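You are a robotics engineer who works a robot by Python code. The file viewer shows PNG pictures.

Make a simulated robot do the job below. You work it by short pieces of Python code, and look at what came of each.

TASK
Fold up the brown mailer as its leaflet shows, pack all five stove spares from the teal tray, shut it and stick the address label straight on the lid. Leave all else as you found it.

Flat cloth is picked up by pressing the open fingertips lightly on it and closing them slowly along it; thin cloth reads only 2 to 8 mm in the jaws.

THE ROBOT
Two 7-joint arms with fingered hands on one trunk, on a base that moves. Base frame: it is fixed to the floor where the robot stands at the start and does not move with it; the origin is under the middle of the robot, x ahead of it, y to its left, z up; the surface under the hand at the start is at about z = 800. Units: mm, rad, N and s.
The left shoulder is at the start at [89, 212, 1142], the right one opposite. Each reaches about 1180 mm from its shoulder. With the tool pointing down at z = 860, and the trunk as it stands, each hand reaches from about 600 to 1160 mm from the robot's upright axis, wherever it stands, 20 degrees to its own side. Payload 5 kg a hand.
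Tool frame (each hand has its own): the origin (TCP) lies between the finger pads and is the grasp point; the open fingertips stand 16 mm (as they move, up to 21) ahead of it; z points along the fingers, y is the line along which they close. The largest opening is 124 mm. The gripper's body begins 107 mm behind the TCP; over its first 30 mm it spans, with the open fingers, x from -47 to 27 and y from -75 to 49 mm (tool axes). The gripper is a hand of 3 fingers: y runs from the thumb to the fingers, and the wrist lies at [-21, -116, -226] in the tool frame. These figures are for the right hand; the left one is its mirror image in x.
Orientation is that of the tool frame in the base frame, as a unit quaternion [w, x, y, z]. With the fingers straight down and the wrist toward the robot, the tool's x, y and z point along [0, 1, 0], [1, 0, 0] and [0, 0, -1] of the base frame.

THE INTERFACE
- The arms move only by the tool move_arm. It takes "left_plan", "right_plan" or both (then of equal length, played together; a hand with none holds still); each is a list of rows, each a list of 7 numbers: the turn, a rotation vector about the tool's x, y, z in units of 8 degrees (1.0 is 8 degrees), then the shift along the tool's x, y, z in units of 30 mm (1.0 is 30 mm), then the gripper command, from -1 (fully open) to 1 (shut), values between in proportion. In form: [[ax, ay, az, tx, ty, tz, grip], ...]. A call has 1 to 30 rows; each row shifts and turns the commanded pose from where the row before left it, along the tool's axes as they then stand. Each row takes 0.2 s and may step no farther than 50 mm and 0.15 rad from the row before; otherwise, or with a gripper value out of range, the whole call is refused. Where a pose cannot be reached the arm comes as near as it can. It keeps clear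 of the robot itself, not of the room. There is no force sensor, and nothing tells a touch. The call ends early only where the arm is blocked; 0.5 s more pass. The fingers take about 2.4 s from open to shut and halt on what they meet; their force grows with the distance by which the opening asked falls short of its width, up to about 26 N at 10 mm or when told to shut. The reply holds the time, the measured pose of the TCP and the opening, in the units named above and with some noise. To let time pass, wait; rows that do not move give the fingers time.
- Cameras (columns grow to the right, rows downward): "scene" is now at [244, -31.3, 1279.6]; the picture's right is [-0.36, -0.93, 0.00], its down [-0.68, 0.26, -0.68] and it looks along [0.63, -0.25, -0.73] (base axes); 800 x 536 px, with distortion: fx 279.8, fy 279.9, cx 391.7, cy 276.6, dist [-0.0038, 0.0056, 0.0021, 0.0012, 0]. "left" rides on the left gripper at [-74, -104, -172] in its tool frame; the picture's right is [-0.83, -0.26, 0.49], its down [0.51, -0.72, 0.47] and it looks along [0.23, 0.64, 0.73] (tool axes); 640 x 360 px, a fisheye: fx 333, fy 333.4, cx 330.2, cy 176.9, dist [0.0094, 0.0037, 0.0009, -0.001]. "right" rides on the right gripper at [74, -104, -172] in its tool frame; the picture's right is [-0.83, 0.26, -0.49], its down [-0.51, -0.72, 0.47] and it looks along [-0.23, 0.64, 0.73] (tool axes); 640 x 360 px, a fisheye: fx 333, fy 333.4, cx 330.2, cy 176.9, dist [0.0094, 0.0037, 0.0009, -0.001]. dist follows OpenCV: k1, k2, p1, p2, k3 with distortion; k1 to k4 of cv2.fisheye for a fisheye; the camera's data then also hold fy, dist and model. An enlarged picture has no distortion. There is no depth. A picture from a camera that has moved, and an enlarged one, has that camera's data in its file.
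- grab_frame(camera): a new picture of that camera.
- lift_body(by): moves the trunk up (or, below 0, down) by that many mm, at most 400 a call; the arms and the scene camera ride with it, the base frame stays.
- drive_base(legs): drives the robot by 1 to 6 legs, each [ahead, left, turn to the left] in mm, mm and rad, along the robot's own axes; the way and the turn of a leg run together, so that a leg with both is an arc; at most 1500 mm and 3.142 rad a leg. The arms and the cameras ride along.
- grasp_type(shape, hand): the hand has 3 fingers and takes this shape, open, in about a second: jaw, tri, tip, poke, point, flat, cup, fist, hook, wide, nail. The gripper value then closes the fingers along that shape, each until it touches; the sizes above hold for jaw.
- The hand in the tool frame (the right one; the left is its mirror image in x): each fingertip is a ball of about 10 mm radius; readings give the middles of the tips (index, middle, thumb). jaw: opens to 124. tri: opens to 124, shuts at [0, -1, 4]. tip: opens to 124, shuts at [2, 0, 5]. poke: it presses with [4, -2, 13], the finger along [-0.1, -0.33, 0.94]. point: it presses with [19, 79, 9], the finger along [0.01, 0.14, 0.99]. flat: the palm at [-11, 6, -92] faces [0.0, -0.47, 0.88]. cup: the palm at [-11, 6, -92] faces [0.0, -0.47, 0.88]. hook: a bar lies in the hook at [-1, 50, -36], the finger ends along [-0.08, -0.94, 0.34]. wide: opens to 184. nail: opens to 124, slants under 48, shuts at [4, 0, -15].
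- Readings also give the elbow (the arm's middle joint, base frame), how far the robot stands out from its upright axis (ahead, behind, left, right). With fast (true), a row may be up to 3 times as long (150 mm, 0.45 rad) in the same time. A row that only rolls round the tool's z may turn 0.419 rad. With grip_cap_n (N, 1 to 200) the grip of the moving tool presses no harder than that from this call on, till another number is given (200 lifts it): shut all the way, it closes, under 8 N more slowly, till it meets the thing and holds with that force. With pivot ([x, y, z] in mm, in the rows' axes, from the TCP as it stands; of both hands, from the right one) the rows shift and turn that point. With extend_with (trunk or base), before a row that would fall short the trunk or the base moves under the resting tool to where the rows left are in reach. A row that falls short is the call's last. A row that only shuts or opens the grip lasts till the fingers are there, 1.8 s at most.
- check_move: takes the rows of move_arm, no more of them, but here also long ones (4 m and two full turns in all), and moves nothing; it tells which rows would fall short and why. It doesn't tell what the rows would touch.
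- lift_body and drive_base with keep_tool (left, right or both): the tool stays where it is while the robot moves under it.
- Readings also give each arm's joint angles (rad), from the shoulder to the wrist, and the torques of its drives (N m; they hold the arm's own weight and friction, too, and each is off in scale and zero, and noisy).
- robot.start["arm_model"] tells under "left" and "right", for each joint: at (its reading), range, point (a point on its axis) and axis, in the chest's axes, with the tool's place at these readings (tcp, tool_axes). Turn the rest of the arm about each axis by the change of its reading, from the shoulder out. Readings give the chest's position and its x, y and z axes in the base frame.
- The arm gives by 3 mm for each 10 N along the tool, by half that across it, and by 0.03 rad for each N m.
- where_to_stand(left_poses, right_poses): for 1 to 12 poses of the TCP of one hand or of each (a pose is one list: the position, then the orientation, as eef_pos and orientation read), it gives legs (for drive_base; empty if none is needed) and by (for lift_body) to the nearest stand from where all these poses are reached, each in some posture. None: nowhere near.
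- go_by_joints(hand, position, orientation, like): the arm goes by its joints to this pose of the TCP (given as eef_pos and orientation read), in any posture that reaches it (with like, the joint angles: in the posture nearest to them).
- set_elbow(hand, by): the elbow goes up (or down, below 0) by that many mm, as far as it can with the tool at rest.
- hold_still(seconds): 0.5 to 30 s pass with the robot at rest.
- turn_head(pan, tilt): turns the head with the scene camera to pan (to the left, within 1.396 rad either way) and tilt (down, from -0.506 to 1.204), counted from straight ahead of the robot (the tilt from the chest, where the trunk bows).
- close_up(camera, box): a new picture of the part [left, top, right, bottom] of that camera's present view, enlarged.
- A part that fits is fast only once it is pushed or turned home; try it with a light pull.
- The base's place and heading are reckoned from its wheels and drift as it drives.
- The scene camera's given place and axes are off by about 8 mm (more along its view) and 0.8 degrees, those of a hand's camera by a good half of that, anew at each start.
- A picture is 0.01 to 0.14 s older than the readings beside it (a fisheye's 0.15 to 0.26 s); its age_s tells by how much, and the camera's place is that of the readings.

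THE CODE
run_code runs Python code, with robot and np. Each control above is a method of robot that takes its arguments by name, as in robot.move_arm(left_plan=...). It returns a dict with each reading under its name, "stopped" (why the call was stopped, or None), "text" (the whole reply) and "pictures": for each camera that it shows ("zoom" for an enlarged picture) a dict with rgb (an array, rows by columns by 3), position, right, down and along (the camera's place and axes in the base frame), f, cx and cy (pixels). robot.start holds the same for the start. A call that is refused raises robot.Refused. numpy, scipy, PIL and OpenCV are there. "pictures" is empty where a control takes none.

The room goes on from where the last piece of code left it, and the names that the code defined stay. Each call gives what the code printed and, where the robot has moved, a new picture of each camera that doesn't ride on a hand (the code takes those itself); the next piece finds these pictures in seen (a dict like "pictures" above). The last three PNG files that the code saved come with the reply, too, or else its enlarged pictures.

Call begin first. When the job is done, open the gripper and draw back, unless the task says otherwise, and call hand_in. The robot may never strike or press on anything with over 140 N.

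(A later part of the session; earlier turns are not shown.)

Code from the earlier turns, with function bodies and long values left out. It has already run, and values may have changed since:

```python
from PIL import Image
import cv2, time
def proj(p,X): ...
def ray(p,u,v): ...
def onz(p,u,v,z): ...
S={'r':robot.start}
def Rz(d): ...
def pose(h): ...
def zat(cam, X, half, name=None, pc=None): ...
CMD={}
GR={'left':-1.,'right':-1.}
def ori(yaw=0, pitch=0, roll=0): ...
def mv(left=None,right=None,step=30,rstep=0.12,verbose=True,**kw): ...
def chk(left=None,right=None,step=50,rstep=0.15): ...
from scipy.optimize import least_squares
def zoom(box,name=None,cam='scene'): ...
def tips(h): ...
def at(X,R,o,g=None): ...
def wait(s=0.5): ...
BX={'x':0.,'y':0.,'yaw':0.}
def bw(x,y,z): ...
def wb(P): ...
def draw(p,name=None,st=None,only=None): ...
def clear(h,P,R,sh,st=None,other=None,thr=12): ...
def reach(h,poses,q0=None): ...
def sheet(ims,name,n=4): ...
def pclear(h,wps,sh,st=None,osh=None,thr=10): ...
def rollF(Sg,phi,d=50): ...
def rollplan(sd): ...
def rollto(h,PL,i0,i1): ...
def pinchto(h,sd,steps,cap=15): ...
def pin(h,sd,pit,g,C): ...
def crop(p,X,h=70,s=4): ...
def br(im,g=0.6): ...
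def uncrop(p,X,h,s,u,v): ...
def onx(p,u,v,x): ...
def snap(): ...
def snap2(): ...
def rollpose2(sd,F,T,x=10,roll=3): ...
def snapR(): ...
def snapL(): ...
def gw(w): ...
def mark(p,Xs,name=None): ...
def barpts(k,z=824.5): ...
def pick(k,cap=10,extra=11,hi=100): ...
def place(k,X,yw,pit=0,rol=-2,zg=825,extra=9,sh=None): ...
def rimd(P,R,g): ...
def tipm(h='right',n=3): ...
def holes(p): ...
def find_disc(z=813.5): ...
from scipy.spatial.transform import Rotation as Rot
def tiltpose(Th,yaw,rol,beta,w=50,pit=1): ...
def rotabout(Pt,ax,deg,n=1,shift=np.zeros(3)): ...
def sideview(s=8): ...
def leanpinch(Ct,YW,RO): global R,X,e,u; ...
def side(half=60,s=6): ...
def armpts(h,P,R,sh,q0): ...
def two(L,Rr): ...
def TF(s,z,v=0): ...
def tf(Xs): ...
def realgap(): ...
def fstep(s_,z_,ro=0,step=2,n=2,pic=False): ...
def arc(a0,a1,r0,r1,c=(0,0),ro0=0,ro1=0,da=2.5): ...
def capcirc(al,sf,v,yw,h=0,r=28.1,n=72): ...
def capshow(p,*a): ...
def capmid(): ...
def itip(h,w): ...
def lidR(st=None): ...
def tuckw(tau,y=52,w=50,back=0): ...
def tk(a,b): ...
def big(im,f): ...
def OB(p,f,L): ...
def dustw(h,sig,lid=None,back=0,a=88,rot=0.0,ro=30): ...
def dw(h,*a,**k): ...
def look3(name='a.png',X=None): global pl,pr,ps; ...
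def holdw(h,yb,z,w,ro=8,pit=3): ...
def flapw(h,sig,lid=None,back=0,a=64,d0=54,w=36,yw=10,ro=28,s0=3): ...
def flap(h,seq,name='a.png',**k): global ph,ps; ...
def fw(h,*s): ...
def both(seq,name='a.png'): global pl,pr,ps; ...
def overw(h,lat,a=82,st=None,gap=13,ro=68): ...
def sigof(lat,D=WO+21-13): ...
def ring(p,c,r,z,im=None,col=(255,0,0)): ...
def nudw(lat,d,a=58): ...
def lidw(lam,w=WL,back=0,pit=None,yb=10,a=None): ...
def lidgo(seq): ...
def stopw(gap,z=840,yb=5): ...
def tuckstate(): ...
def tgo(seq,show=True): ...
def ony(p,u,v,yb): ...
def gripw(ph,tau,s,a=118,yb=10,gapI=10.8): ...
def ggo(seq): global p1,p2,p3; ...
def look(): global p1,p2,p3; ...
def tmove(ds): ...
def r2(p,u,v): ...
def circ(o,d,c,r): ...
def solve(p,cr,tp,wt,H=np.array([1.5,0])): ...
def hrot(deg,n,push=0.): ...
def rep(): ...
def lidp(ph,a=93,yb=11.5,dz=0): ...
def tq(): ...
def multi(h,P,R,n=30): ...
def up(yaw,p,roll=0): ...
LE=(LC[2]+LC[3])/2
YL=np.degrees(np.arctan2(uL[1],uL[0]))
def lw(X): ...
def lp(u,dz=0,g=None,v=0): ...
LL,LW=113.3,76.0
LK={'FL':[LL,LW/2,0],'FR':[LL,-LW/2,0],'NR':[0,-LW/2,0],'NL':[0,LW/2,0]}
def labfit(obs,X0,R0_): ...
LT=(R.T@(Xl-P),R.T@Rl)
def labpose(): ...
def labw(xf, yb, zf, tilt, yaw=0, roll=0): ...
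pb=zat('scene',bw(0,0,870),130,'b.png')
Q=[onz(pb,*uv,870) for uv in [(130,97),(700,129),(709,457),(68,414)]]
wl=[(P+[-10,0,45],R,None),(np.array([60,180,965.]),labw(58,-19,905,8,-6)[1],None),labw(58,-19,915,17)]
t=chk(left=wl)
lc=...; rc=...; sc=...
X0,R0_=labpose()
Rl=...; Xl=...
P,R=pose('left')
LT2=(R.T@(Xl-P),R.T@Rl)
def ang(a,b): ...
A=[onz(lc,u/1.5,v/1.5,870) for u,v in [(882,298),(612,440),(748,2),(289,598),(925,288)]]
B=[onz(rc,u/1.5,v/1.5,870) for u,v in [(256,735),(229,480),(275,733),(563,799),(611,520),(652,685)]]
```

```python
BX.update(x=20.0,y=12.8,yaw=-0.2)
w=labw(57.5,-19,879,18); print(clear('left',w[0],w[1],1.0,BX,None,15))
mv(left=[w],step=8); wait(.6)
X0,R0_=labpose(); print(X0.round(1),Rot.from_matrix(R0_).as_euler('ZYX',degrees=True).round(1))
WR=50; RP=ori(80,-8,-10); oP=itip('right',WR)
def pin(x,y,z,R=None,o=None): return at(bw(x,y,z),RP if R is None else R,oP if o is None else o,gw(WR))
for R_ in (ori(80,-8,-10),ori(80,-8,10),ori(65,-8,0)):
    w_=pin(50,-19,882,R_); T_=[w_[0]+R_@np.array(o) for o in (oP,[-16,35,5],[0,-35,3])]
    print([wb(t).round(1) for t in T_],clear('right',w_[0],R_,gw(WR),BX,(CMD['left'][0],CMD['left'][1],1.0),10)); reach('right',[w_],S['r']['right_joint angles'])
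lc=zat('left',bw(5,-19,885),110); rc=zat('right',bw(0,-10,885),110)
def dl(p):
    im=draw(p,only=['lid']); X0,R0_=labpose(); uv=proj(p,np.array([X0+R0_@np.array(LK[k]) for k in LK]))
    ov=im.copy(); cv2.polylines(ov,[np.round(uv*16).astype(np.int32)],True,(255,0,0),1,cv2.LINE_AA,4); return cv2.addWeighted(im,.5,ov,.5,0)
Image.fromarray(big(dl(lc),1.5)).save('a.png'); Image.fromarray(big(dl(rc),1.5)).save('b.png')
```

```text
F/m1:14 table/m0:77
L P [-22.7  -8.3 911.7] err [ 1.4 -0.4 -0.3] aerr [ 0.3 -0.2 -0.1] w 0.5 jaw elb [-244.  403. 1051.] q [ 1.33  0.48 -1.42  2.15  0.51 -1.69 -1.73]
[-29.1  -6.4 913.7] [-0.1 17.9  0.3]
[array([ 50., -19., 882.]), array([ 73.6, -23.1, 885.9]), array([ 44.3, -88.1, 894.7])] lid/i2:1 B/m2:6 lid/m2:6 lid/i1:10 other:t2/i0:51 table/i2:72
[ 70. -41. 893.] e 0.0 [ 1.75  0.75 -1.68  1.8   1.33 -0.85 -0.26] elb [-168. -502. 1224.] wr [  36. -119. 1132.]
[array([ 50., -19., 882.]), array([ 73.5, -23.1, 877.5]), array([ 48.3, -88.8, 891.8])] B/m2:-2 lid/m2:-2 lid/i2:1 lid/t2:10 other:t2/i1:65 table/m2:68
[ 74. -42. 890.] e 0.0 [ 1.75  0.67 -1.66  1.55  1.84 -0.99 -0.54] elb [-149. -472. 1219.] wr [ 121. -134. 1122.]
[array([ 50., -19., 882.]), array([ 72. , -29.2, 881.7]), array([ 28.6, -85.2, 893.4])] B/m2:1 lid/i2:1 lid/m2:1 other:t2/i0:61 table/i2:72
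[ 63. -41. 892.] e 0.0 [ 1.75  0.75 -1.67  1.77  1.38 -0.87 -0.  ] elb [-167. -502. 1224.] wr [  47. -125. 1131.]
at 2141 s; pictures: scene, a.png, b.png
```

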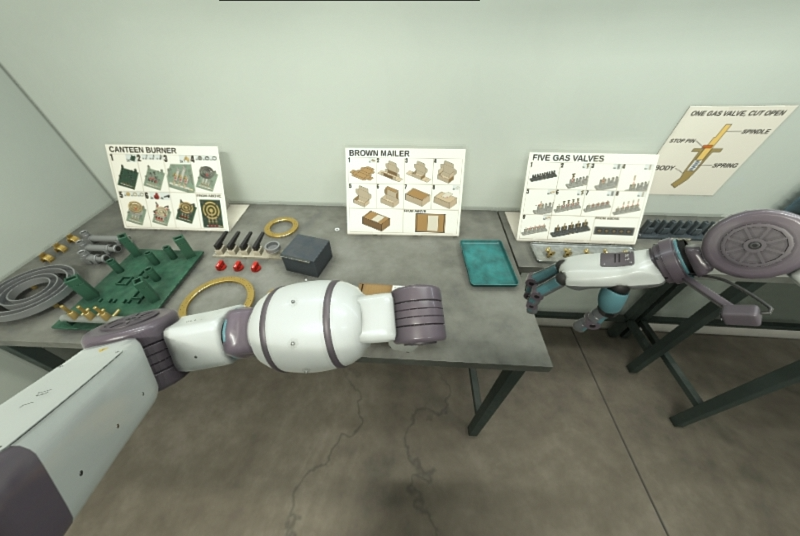

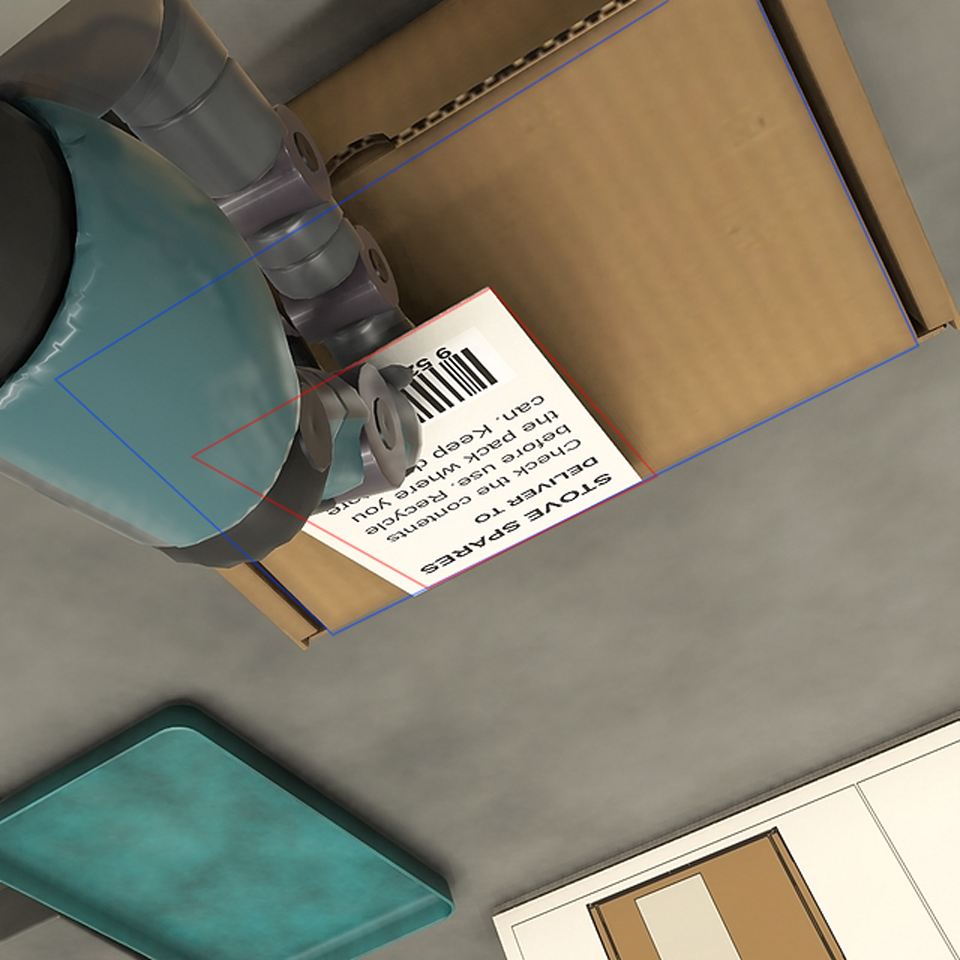

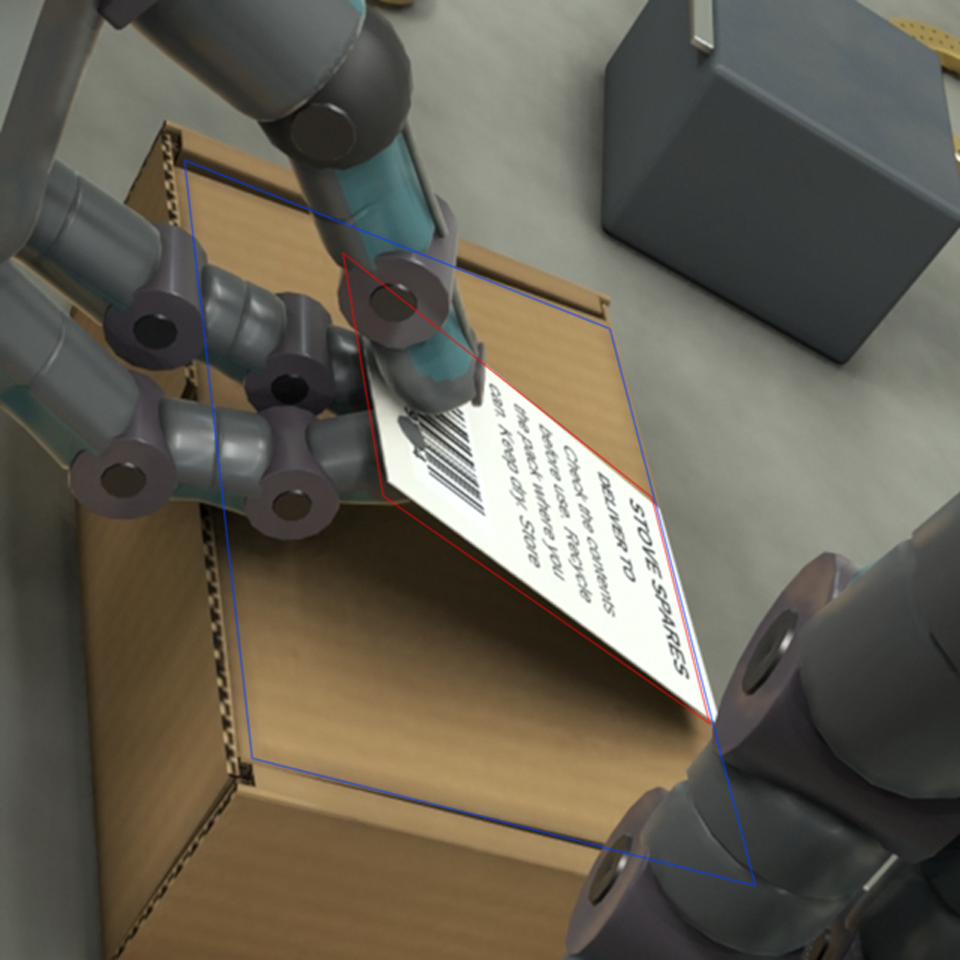

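```python
def labfit2(obs,wp=0.3,wr=15):
    X0,R0_=labpose()
    def f(v):
        R=Rot.from_rotvec(v[3:]).as_matrix()@R0_; o=[]
        for p,u,vv,k,wt in obs: o+=list(wt*np.cross(ray(p,u,vv),X0+v[:3]+R@np.array(LK[k])-p['position']))
        return np.r_[o,wp*v[:3],wr*v[3:5]]
    s=least_squares(f,np.zeros(6)); R=Rot.from_rotvec(s.x[3:]).as_matrix()@R0_; X=X0+s.x[:3]
    print('near mid',wb(X).round(1),'far',wb(X+R[:,0]*LL).round(1),'ypr',Rot.from_matrix(R).as_euler('ZYX',degrees=True).round(1),'res',np.linalg.norm(s.fun[:-5].reshape(-1,3),axis=1).round(1))
    P,Rh=pose('left'); return (Rh.T@(X-P),Rh.T@R)
z1=zat('left',bw(30,-19,888),70); Image.fromarray(big(dl(z1),1.5)).save('a.png')
LT3=labfit2([(lc,641/1.5,481/1.5,'FL',1),(lc,414/1.5,597/1.5,'FR',1),(lc,489/1.5,287/1.5,'NL',1)])
print('side edge of label vs lid edge in left picture:',ang(onz(lc,489/1.5,287/1.5,914),onz(lc,641/1.5,481/1.5,879)),ang(onz(lc,762/1.5,2/1.5,870),onz(lc,917/1.5,341/1.5,870)))
print('far edge',ang(onz(lc,414/1.5,597/1.5,879),onz(lc,641/1.5,481/1.5,879))-90,'back',ang(onz(lc,304/1.5,646/1.5,870),onz(lc,958/1.5,327/1.5,870))-90)
```

```text
near mid [-49.1 -19.8 913.6] far [ 58.7 -23.6 879. ] ypr [-2.2 17.8 -2.1] res [0.1 0.1 0. ]
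side edge of label vs lid edge in left picture: -2.323173733004972 -0.49776710133037066
far edge 0.9084199526600543 back -0.569232072191511
at 2141 s; pictures: a.png
```

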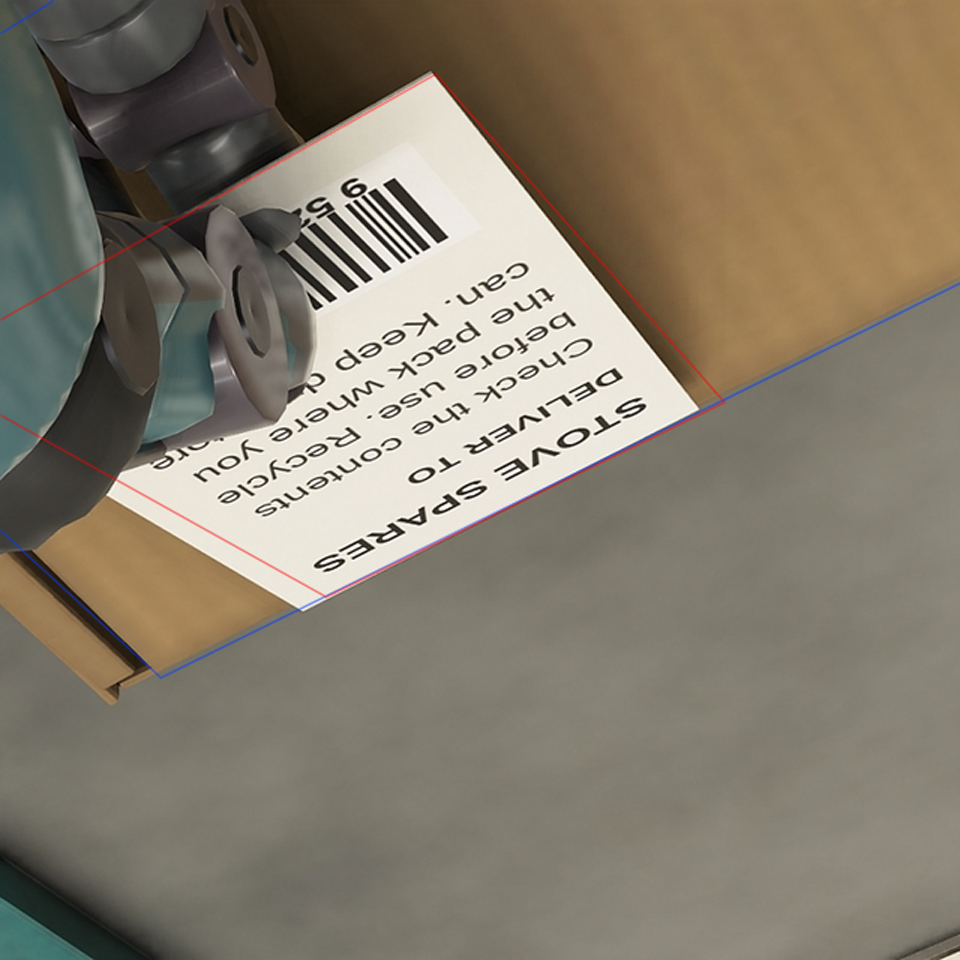

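```python
LT=LT3
EL=pose('left')[0]-CMD['left'][0]
w=labw(58.5,-19,877,18); print(clear('left',w[0],w[1],1.0,BX,None,15))
mv(left=[(w[0]-EL*0.5,w[1],None)],step=8,rstep=0.02)
RP=ori(82,-8,-6)
wr=[(np.array([20,-200,1000.]),ori(75,0,0),gw(WR)),pin(51.5,-19,940),pin(51.5,-19,905)]
pclear('right',wr,gw(WR),BX,1.0); t=chk(right=wr)
if 'every row is in reach' in t:
    mv(right=wr,step=22); wait(.6)
    print([wb(t).round(1) for t in tips('right')],S['r']['left_gripper_width'],S['r']['left_fingertips'])
    lc=zat('left',bw(25,-19,888),85); rc=zat('right',bw(15,-19,885),95)
    Image.fromarray(big(dl(lc),1.5)).save('a.png'); Image.fromarray(big(dl(rc),1.5)).save('b.png')
```

```text
F/m1:12 T/m1:12 lid/m1:12 T/m2:13 lid/m2:13 F/m2:14 table/m0:74
L P [-22.7  -7.6 909.5] err [ 0.9 -0.6 -0.7] aerr [0.1 0.  0.1] w 0.5 jaw elb [-238.  396. 1050.] q [ 1.34  0.45 -1.43  2.13  0.51 -1.74 -1.72]
other:t2/i1:59@[ 74. -41. 915.] | table/i2:95@[ 74. -41. 915.]
every row is in reach
right fingertips at the last pose, as now bent (base frame): [[642.0, -352.0, 903.0], [667.0, -353.0, 906.0], [643.0, -436.0, 917.0]]
R P [ 73.  -40.  914.9] err [-0.9  1.1 -0.4] aerr [ 0.2 -0.2 -0.1] w 49.3 jaw elb [-160. -497. 1247.] q [ 1.82  0.74 -1.71  1.76  1.51 -0.86 -0.37]
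[array([ 50.1, -18.5, 903.8]), array([ 74.6, -22.4, 907.2]), array([ 48.1, -88.8, 916.8])] 0.5 [[-8.1, 6.1, 5.1], [15.7, 6.6, 4.0], [0.0, -9.9, 3.0]]
at 2147 s; pictures: scene, a.png, b.png
```

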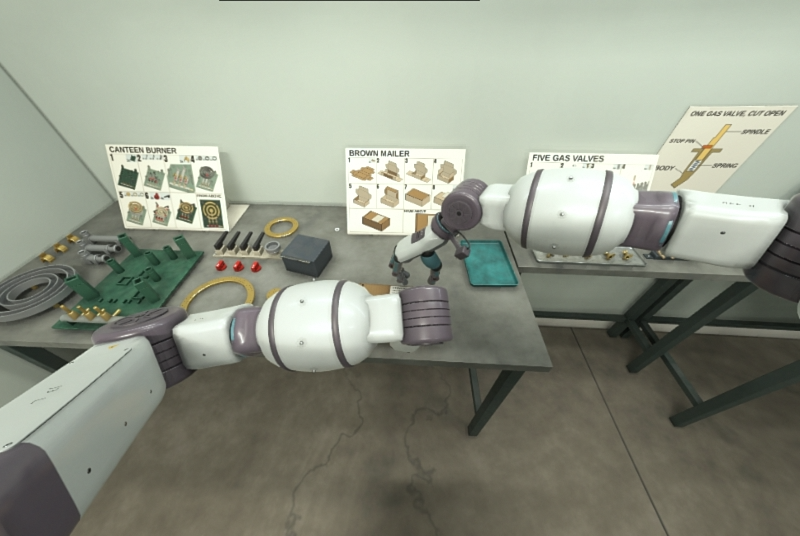

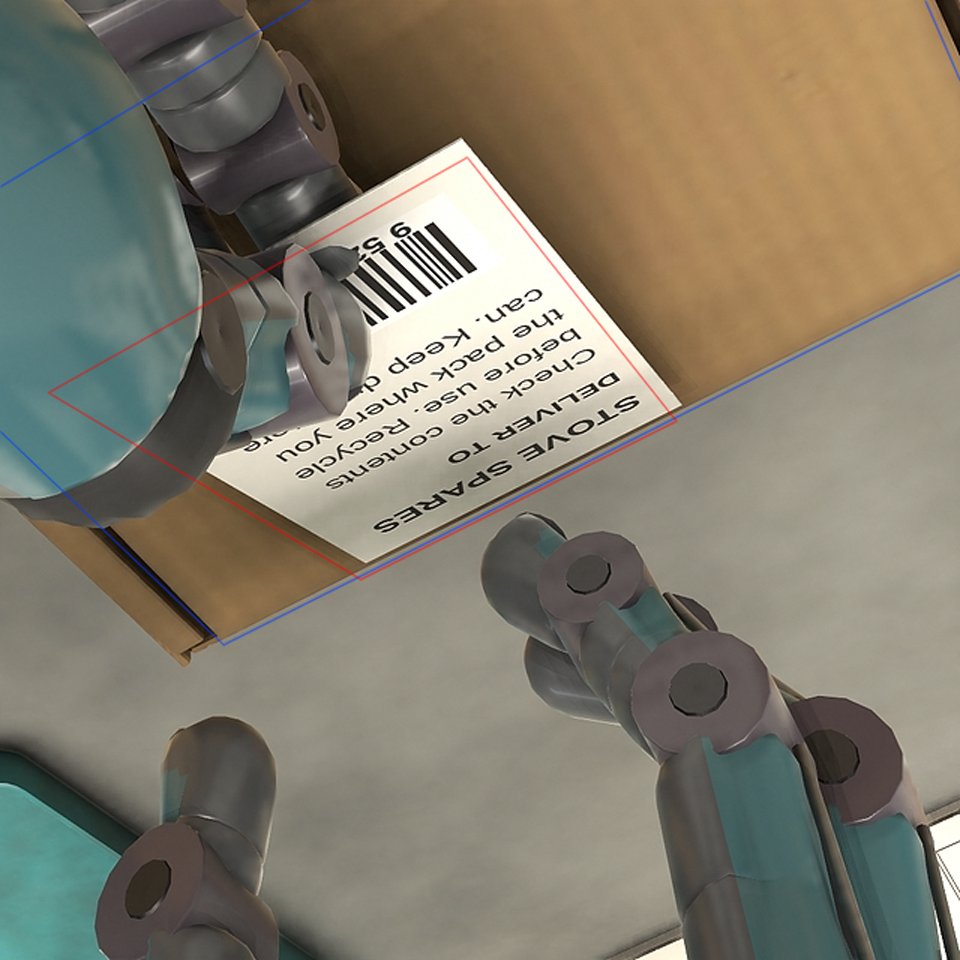

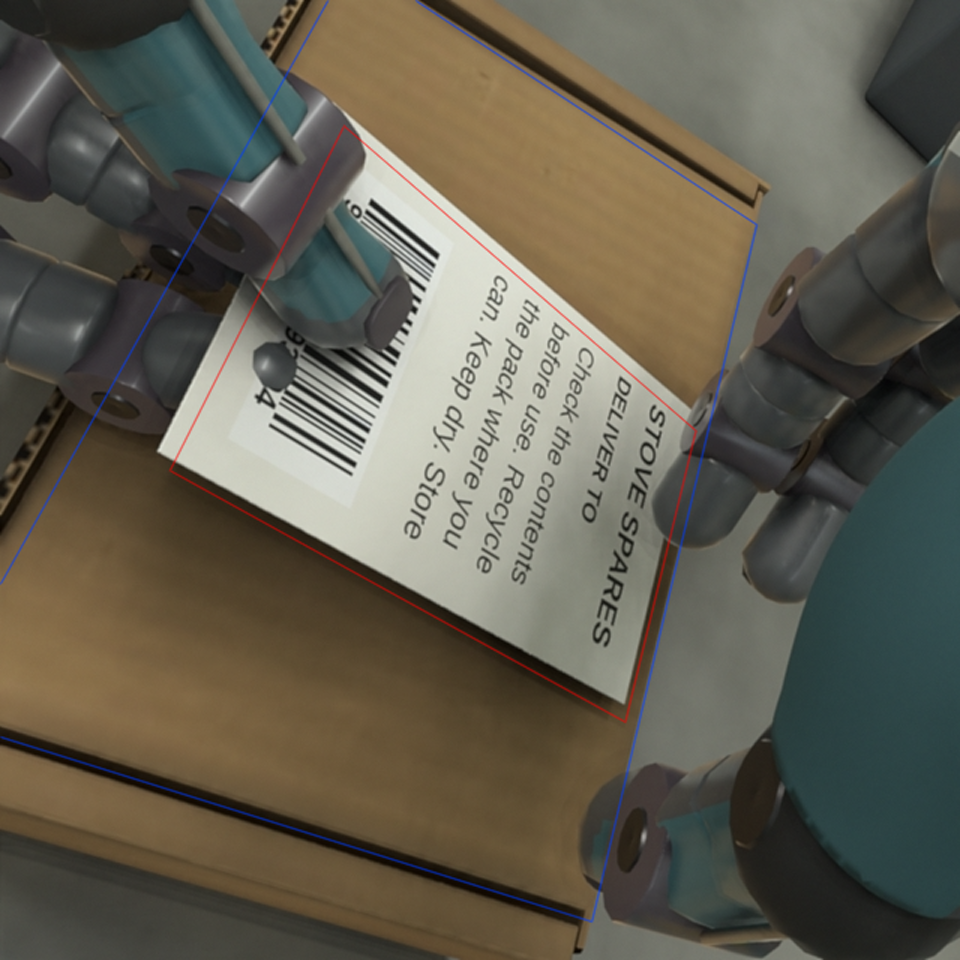

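```python
LT=labfit2([(lc,681/1.5,405/1.5,'FL',1),(lc,367/1.5,562/1.5,'FR',1),(lc,461/1.5,139/1.5,'NL',1)])
print('rc side edge',ang(onz(rc,158/1.5,451/1.5,913),onz(rc,624/1.5,704/1.5,879)),'lid right edge',ang(onz(rc,0,741/1.5,870),onz(rc,583/1.5,915/1.5,870)))
X0,R0_=labpose(); print([proj(rc,X0+R0_@np.array(LK[k])).round()*1.5 for k in ('NR','FR')])
EL=pose('left')[0]-CMD['left'][0]
w=labw(58,-19,872,18); print(clear('left',w[0],w[1],1.0,BX,None,15))
mv(left=[(w[0]-EL*0.7,w[1],None)],right=[pin(51.5,-19,893)],step=4,rstep=0.02); wait(.5)
X0,R0_=labpose(); print(wb(X0).round(1),wb(X0+R0_[:,0]*LL).round(1),Rot.from_matrix(R0_).as_euler('ZYX',degrees=True).round(1),[wb(t).round(1) for t in tips('right')])
def look2():
    global lc,rc
    lc=zat('left',bw(25,-19,888),85); rc=zat('right',bw(15,-19,885),95)
    Image.fromarray(big(dl(lc),1.5)).save('a.png'); Image.fromarray(big(dl(rc),1.5)).save('b.png')
look2()
```

```text
near mid [-49.  -19.2 911.4] far [ 58.7 -16.9 876.3] ypr [ 1.  18.   0.9] res [0.2 0.2 0.2]
rc side edge 0.5033503772604083 lid right edge 0.42385954937463266
[array([162. , 466.5]), array([618. , 709.5])]
F/m1:8 T/m1:9 T/m2:9 lid/m1:9 lid/m2:9 F/m2:10 T/i1:14 lid/i1:14 lid/i2:14 F/i1:15 table/m0:71
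L P [-22.9  -8.2 905.5] err [ 0.8 -0.9 -0.6] aerr [ 0.  -0.1 -0.2] w 0.5 jaw elb [-244.  401. 1050.] q [ 1.33  0.46 -1.43  2.13  0.5  -1.71 -1.72]
R P [ 73.7 -41.2 903.3] err [-0.1 -0.2 -0. ] aerr [ 0.2 -0.2 -0.1] w 49.3 jaw elb [-159. -493. 1243.] q [ 1.8   0.73 -1.71  1.75  1.5  -0.84 -0.37]
[-50.7 -19.2 905.8] [ 57.1 -19.5 870.9] [-0.4 18.   0.1] [array([ 50.7, -19.7, 892.3]), array([ 75.2, -23.6, 895.7]), array([ 48.7, -90. , 905.3])]
at 2148 s; pictures: scene, a.png, b.png
```

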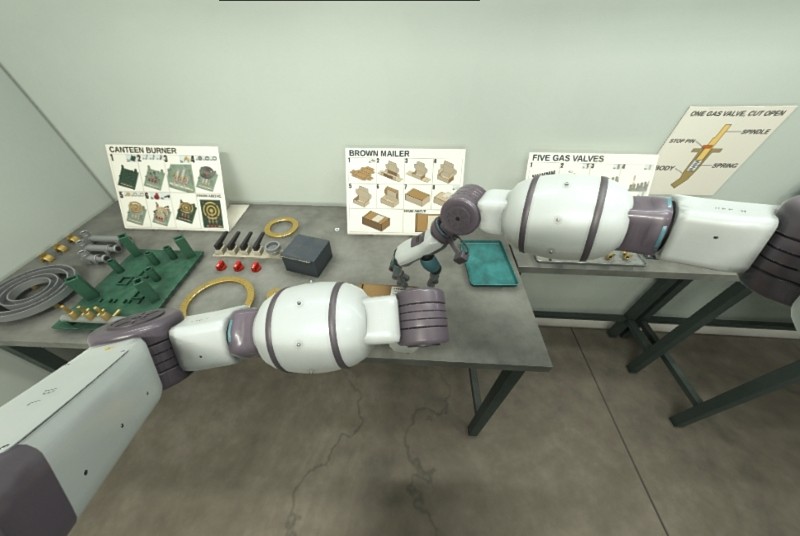

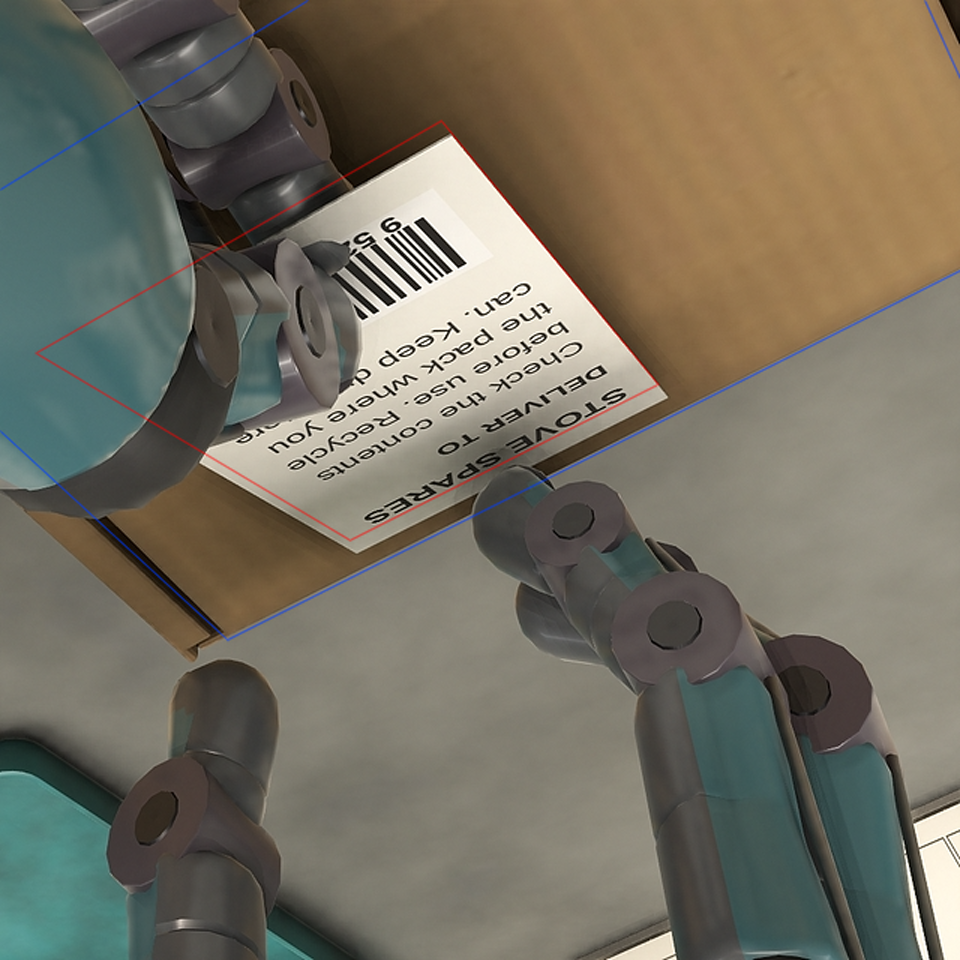

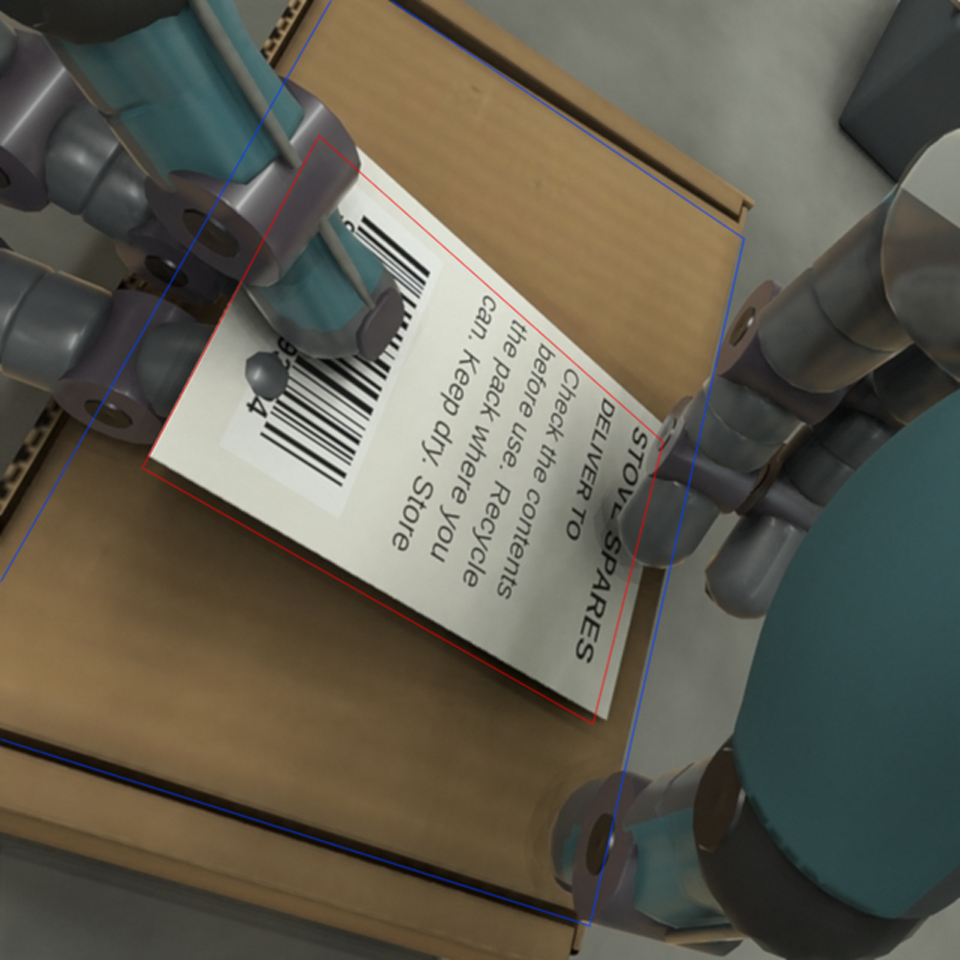

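```python
for z in (870.5,872,874):
    a=[wb(onz(lc,u/1.5,v/1.5,z)).round(1) for u,v in [(667,398),(357,552)]]; b=wb(onz(rc,608/1.5,718/1.5,z)).round(1)
    print(z,'lc',a,'rc',b)
print('lid back lc',[wb(onz(lc,u/1.5,v/1.5,870)).round(1) for u,v in [(958,270),(700,399),(400,547),(224,634)]],'rc',[wb(onz(rc,u/1.5,v/1.5,870)).round(1) for u,v in [(739,226),(665,572),(621,772)]])
print('lid right rc',wb(onz(rc,300/1.5,833/1.5,870)).round(1),'lc',wb(onz(lc,160/1.5,575/1.5,870)).round(1))
z1=zat('right',bw(50,-55,872),30); z2=zat('left',bw(50,19,872),30); sheet([z1['rgb'],z2['rgb']],'a.png',2)
```

```text
870.5 lc [array([ 62.7,  18.4, 870.5]), array([ 61.8, -58.3, 870.5])] rc [ 60.7 -54.8 870.5]
872 lc [array([ 61. ,  18.6, 872. ]), array([ 60.1, -57.6, 872. ])] rc [ 59.9 -55.3 872. ]
874 lc [array([ 58.7,  18.8, 874. ]), array([ 57.8, -56.5, 874. ])] rc [ 58.8 -55.9 874. ]
lid back lc [array([ 68.2,  82.2, 870. ]), array([ 68.,  24., 870.]), array([ 67. , -50.1, 870. ]), array([ 66.5, -97.4, 870. ])] rc [array([ 65.7, 101.3, 870. ]), array([ 67.1, -14.8, 870. ]), array([ 67.5, -65. , 870. ])]
lid right rc [  2.9 -97.3 870. ] lc [ 41.1 -97.4 870. ]
at 2148 s; pictures: a.png
```

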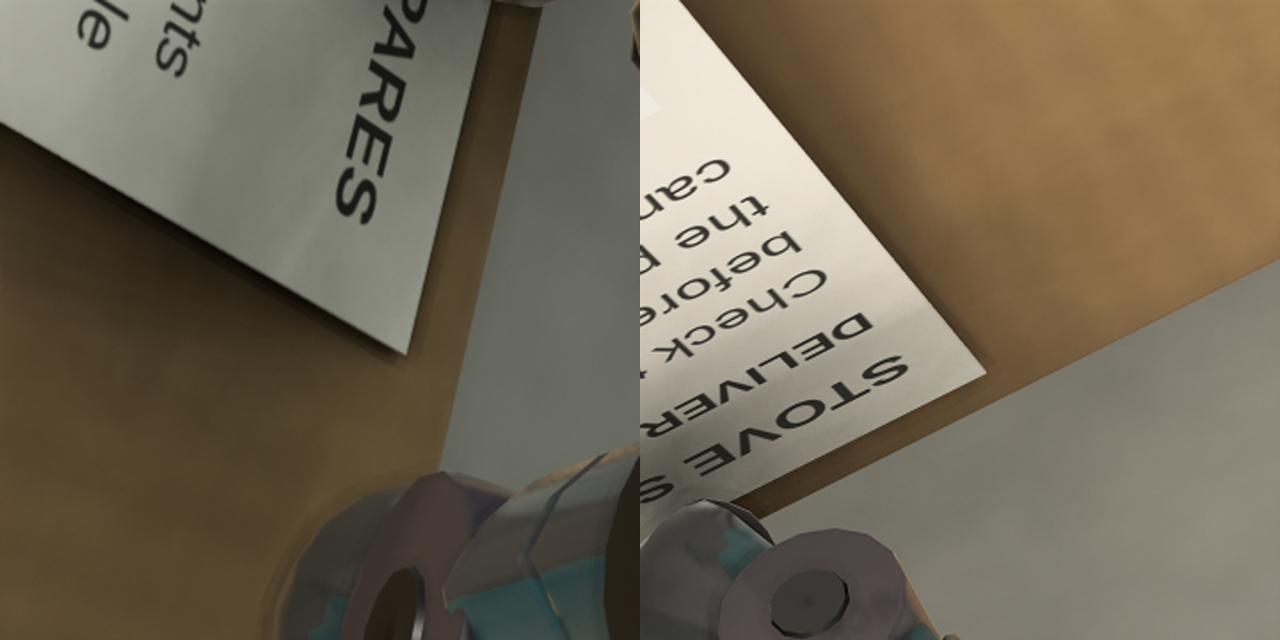

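```python
P,R=CMD['left']; Q=Rot.from_rotvec(Rz(BX['yaw'])[:,1]*np.radians(1.0)).as_matrix()
mv(left=[(P+[0.6,0,-1.8],Q@R,None)],right=[pin(52,-19,888)],step=4,rstep=0.02); wait(.5)
for z in (885,883,881.5):
    mv(right=[pin(52,-19,z)],step=2,verbose=False); wait(.5); print(z,(pose('right')[0]-CMD['right'][0]).round(1),wb(tips('right')[0]).round(1),np.round(S['r']['right_joint torques'],1))
print(S['r']['left_fingertips'],[wb(t).round(1) for t in tips('left')])
look2()
```

```text
L P [-21.8  -7.7 902.8] err [ 1.2 -0.3 -1.5] aerr [0.1 0.  0.1] w 0.5 jaw elb [-245.  398. 1048.] q [ 1.33  0.46 -1.42  2.13  0.52 -1.7  -1.73]
R P [ 73.8 -40.4 898.5] err [-0.6  0.7  0.2] aerr [ 0.2 -0.2 -0.1] w 49.3 jaw elb [-160. -491. 1237.] q [ 1.8   0.73 -1.71  1.74  1.5  -0.84 -0.38]
885 [-0.1  1.2  4.1] [ 51.7 -19.2 889.5] [39.4  2.3 14.8  2.2  0.3  0.6  0.1]
883 [-0.3  1.7  5.9] [ 51.5 -17.8 888.8] [36.4  1.6 12.6  3.5  0.5  0.3  0.1]
881.5 [-0.5  1.4  7.1] [ 51.6 -18.  888.8] [34.9  0.7 10.9  2.8  0.4  0.   0.1]
[[-8.1, 6.1, 5.1], [15.7, 6.6, 4.0], [0.0, -9.9, 3.0]] [array([-41. , -12.8, 896.6]), array([-42.1, -36.6, 895.8]), array([-36.3, -21.5, 911.8])]
at 2153 s; pictures: scene, a.png, b.png
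```

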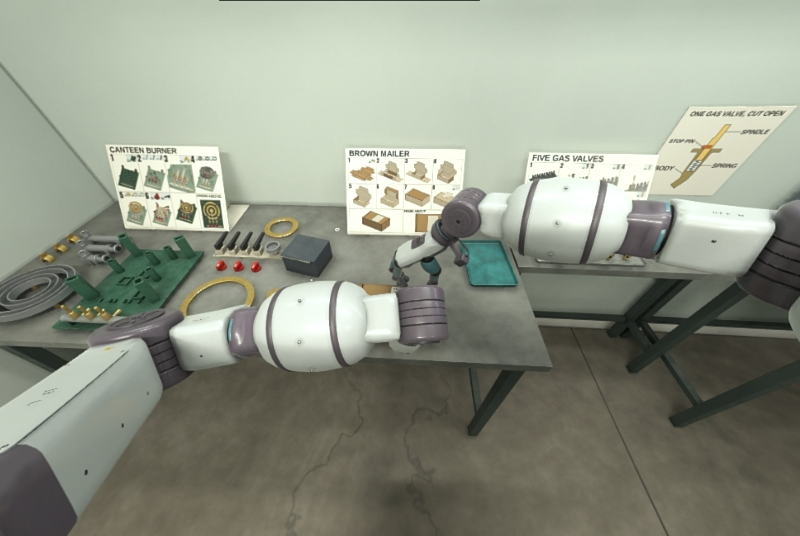

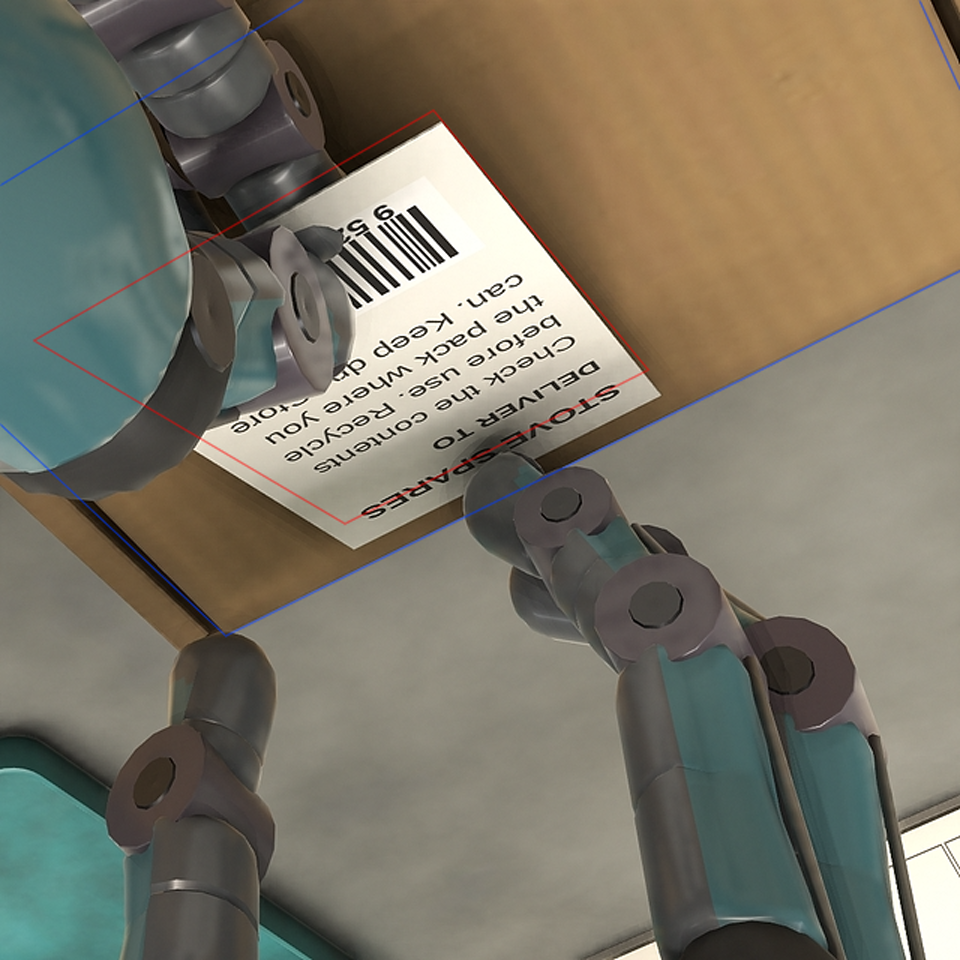

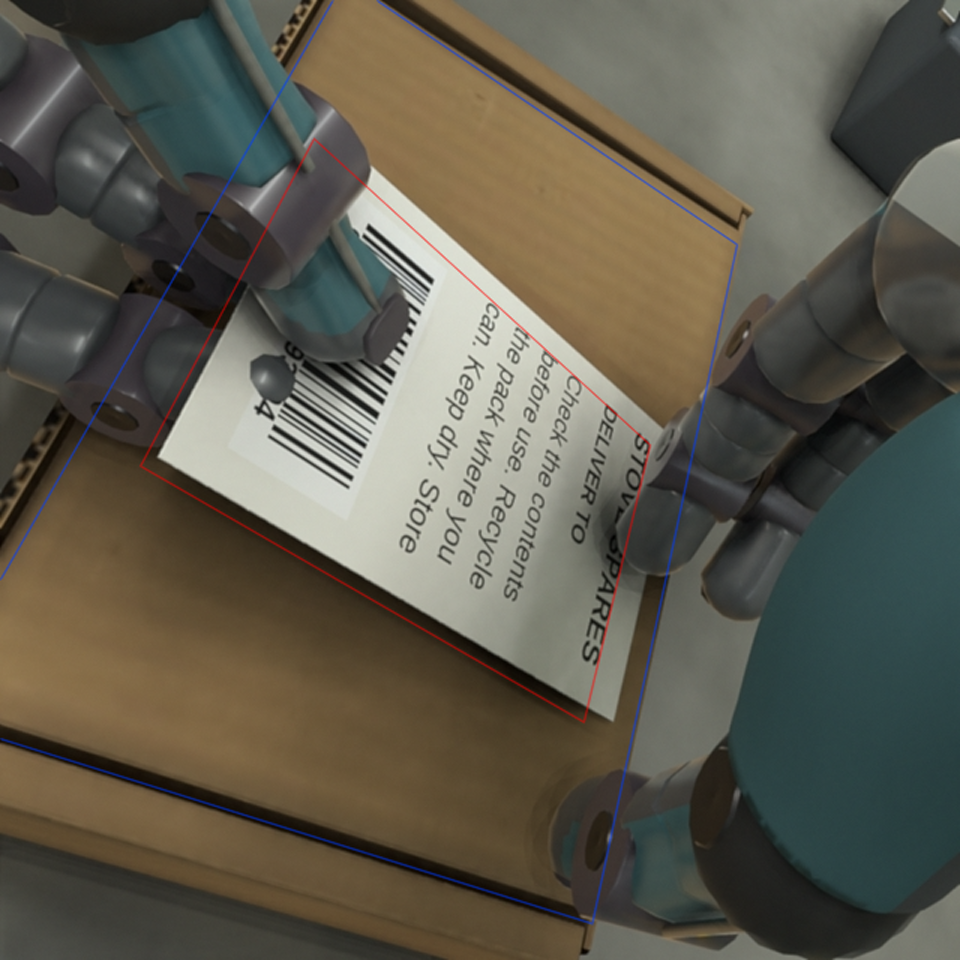

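```python
mv(right=[pin(52,-19,884.5)],step=2,verbose=False)
P,R=CMD['left']
mv(left=[(P+[0,0,1],R,gw(8)),(P+[0,0,2.5],R,gw(12)),(P+[0,0,3],R,gw(12))],step=4); wait(.8)
print((pose('right')[0]-CMD['right'][0]).round(1),wb(tips('right')[0]).round(1),np.round(S['r']['right_joint torques'],1))
print(S['r']['left_fingertips'],[wb(t).round(1) for t in tips('left')])
look2()
```

```text
L P [-23.   -6.5 909.2] err [0.1 0.8 1.9] aerr [-0.1 -0.  -0.1] w 13.1 jaw elb [-244.  397. 1051.] q [ 1.34  0.46 -1.42  2.13  0.53 -1.71 -1.73]
[1.  1.1 2.1] [ 52.2 -18.2 886.2] [39.   0.6 14.2  3.3  0.4  0.6  0.2]
[[-9.1, 15.9, 4.7], [16.6, 15.1, 5.2], [0.2, -16.6, 3.0]] [array([-45.2,  -9.6, 893.3]), array([-44.3, -35.3, 892.9]), array([-33.4, -20. , 923.3])]
at 2156 s; pictures: scene, a.png, b.png
```

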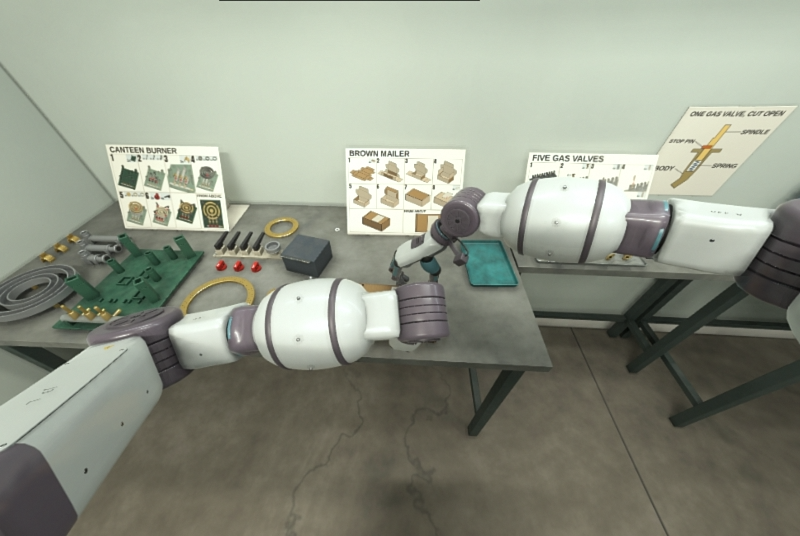

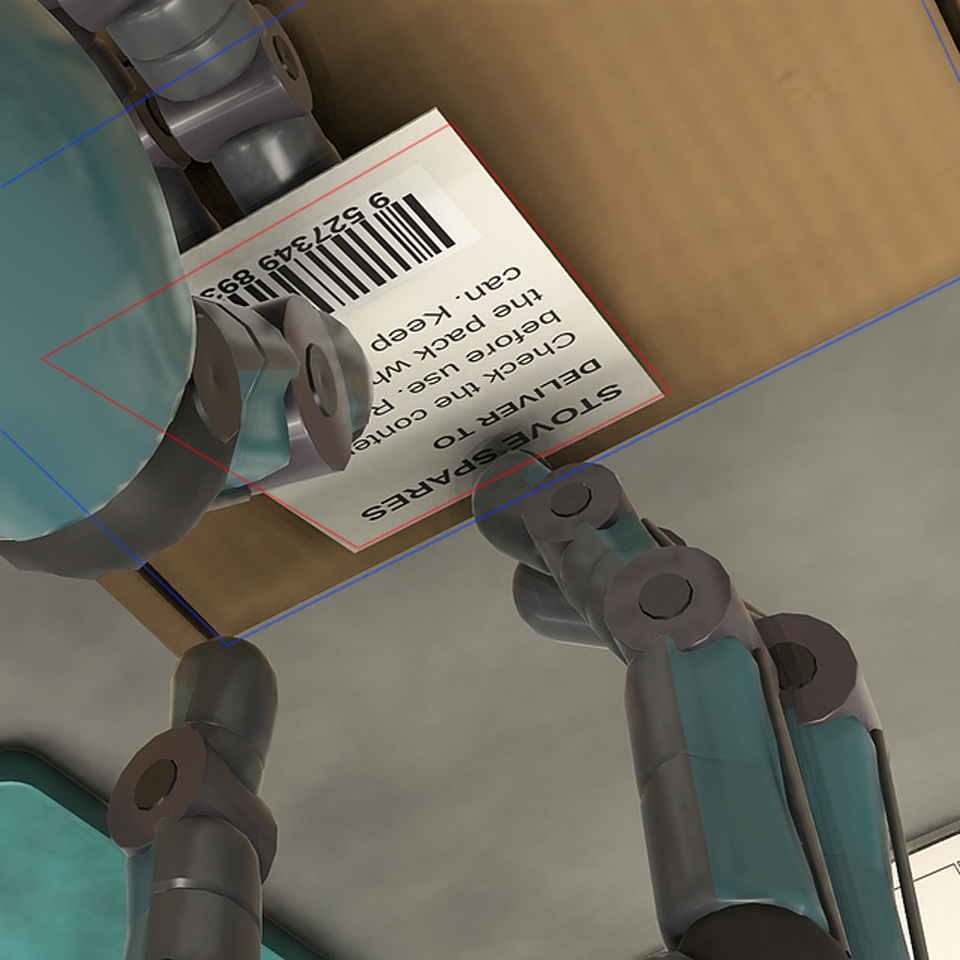

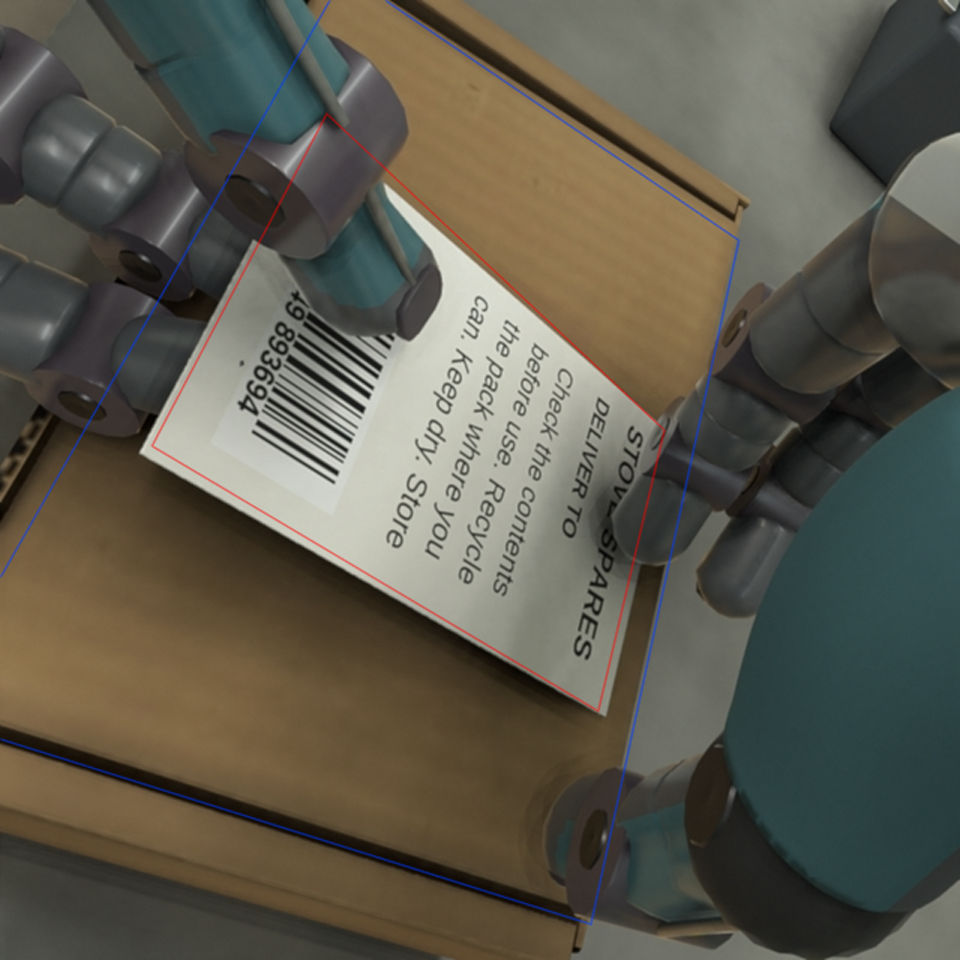

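```python
P,R=CMD['left']; ux=Rz(BX['yaw'])[:,0]
ds=[3,6,9,12,14,16,18,20,22,24,26,29,33,38]
zs=[884,883.5,883.5,883,883,882.5,882.5,882,882,881.5,881,881,881,881]
mv(left=[(P-ux*d,R,None) for d in ds],right=[pin(52,-19,z) for z in zs],step=100); wait(.6)
print((pose('right')[0]-CMD['right'][0]).round(1),wb(tips('right')[0]).round(1),np.round(S['r']['right_joint torques'],1))
def look3():
    global lc,rc
    lc=zat('left',bw(5,-19,875),95); rc=zat('right',bw(0,-19,875),95)
    Image.fromarray(big(draw(lc,only=['lid']),1.5)).save('a.png'); Image.fromarray(big(draw(rc,only=['lid']),1.5)).save('b.png')
look3()
```

```text
L P [-59.5  -6.9 907.1] err [ 1.6  0.3 -0.2] aerr [ 0.  -0.2  0.1] w 13.0 jaw elb [-251.  400. 1041.] q [ 1.31  0.47 -1.44  2.21  0.5  -1.76 -1.68]
R P [ 75.1 -40.1 893.3] err [0.7 0.9 2. ] aerr [ 0.5 -0.2 -0. ] w 50.2 jaw elb [-162. -495. 1237.] q [ 1.78  0.73 -1.71  1.74  1.5  -0.83 -0.38]
[0.7 1.  2.1] [ 52.2 -19.1 882.8] [39.   2.2 14.2  2.4  0.3  0.4  0. ]
at 2160 s; pictures: scene, a.png, b.png
```

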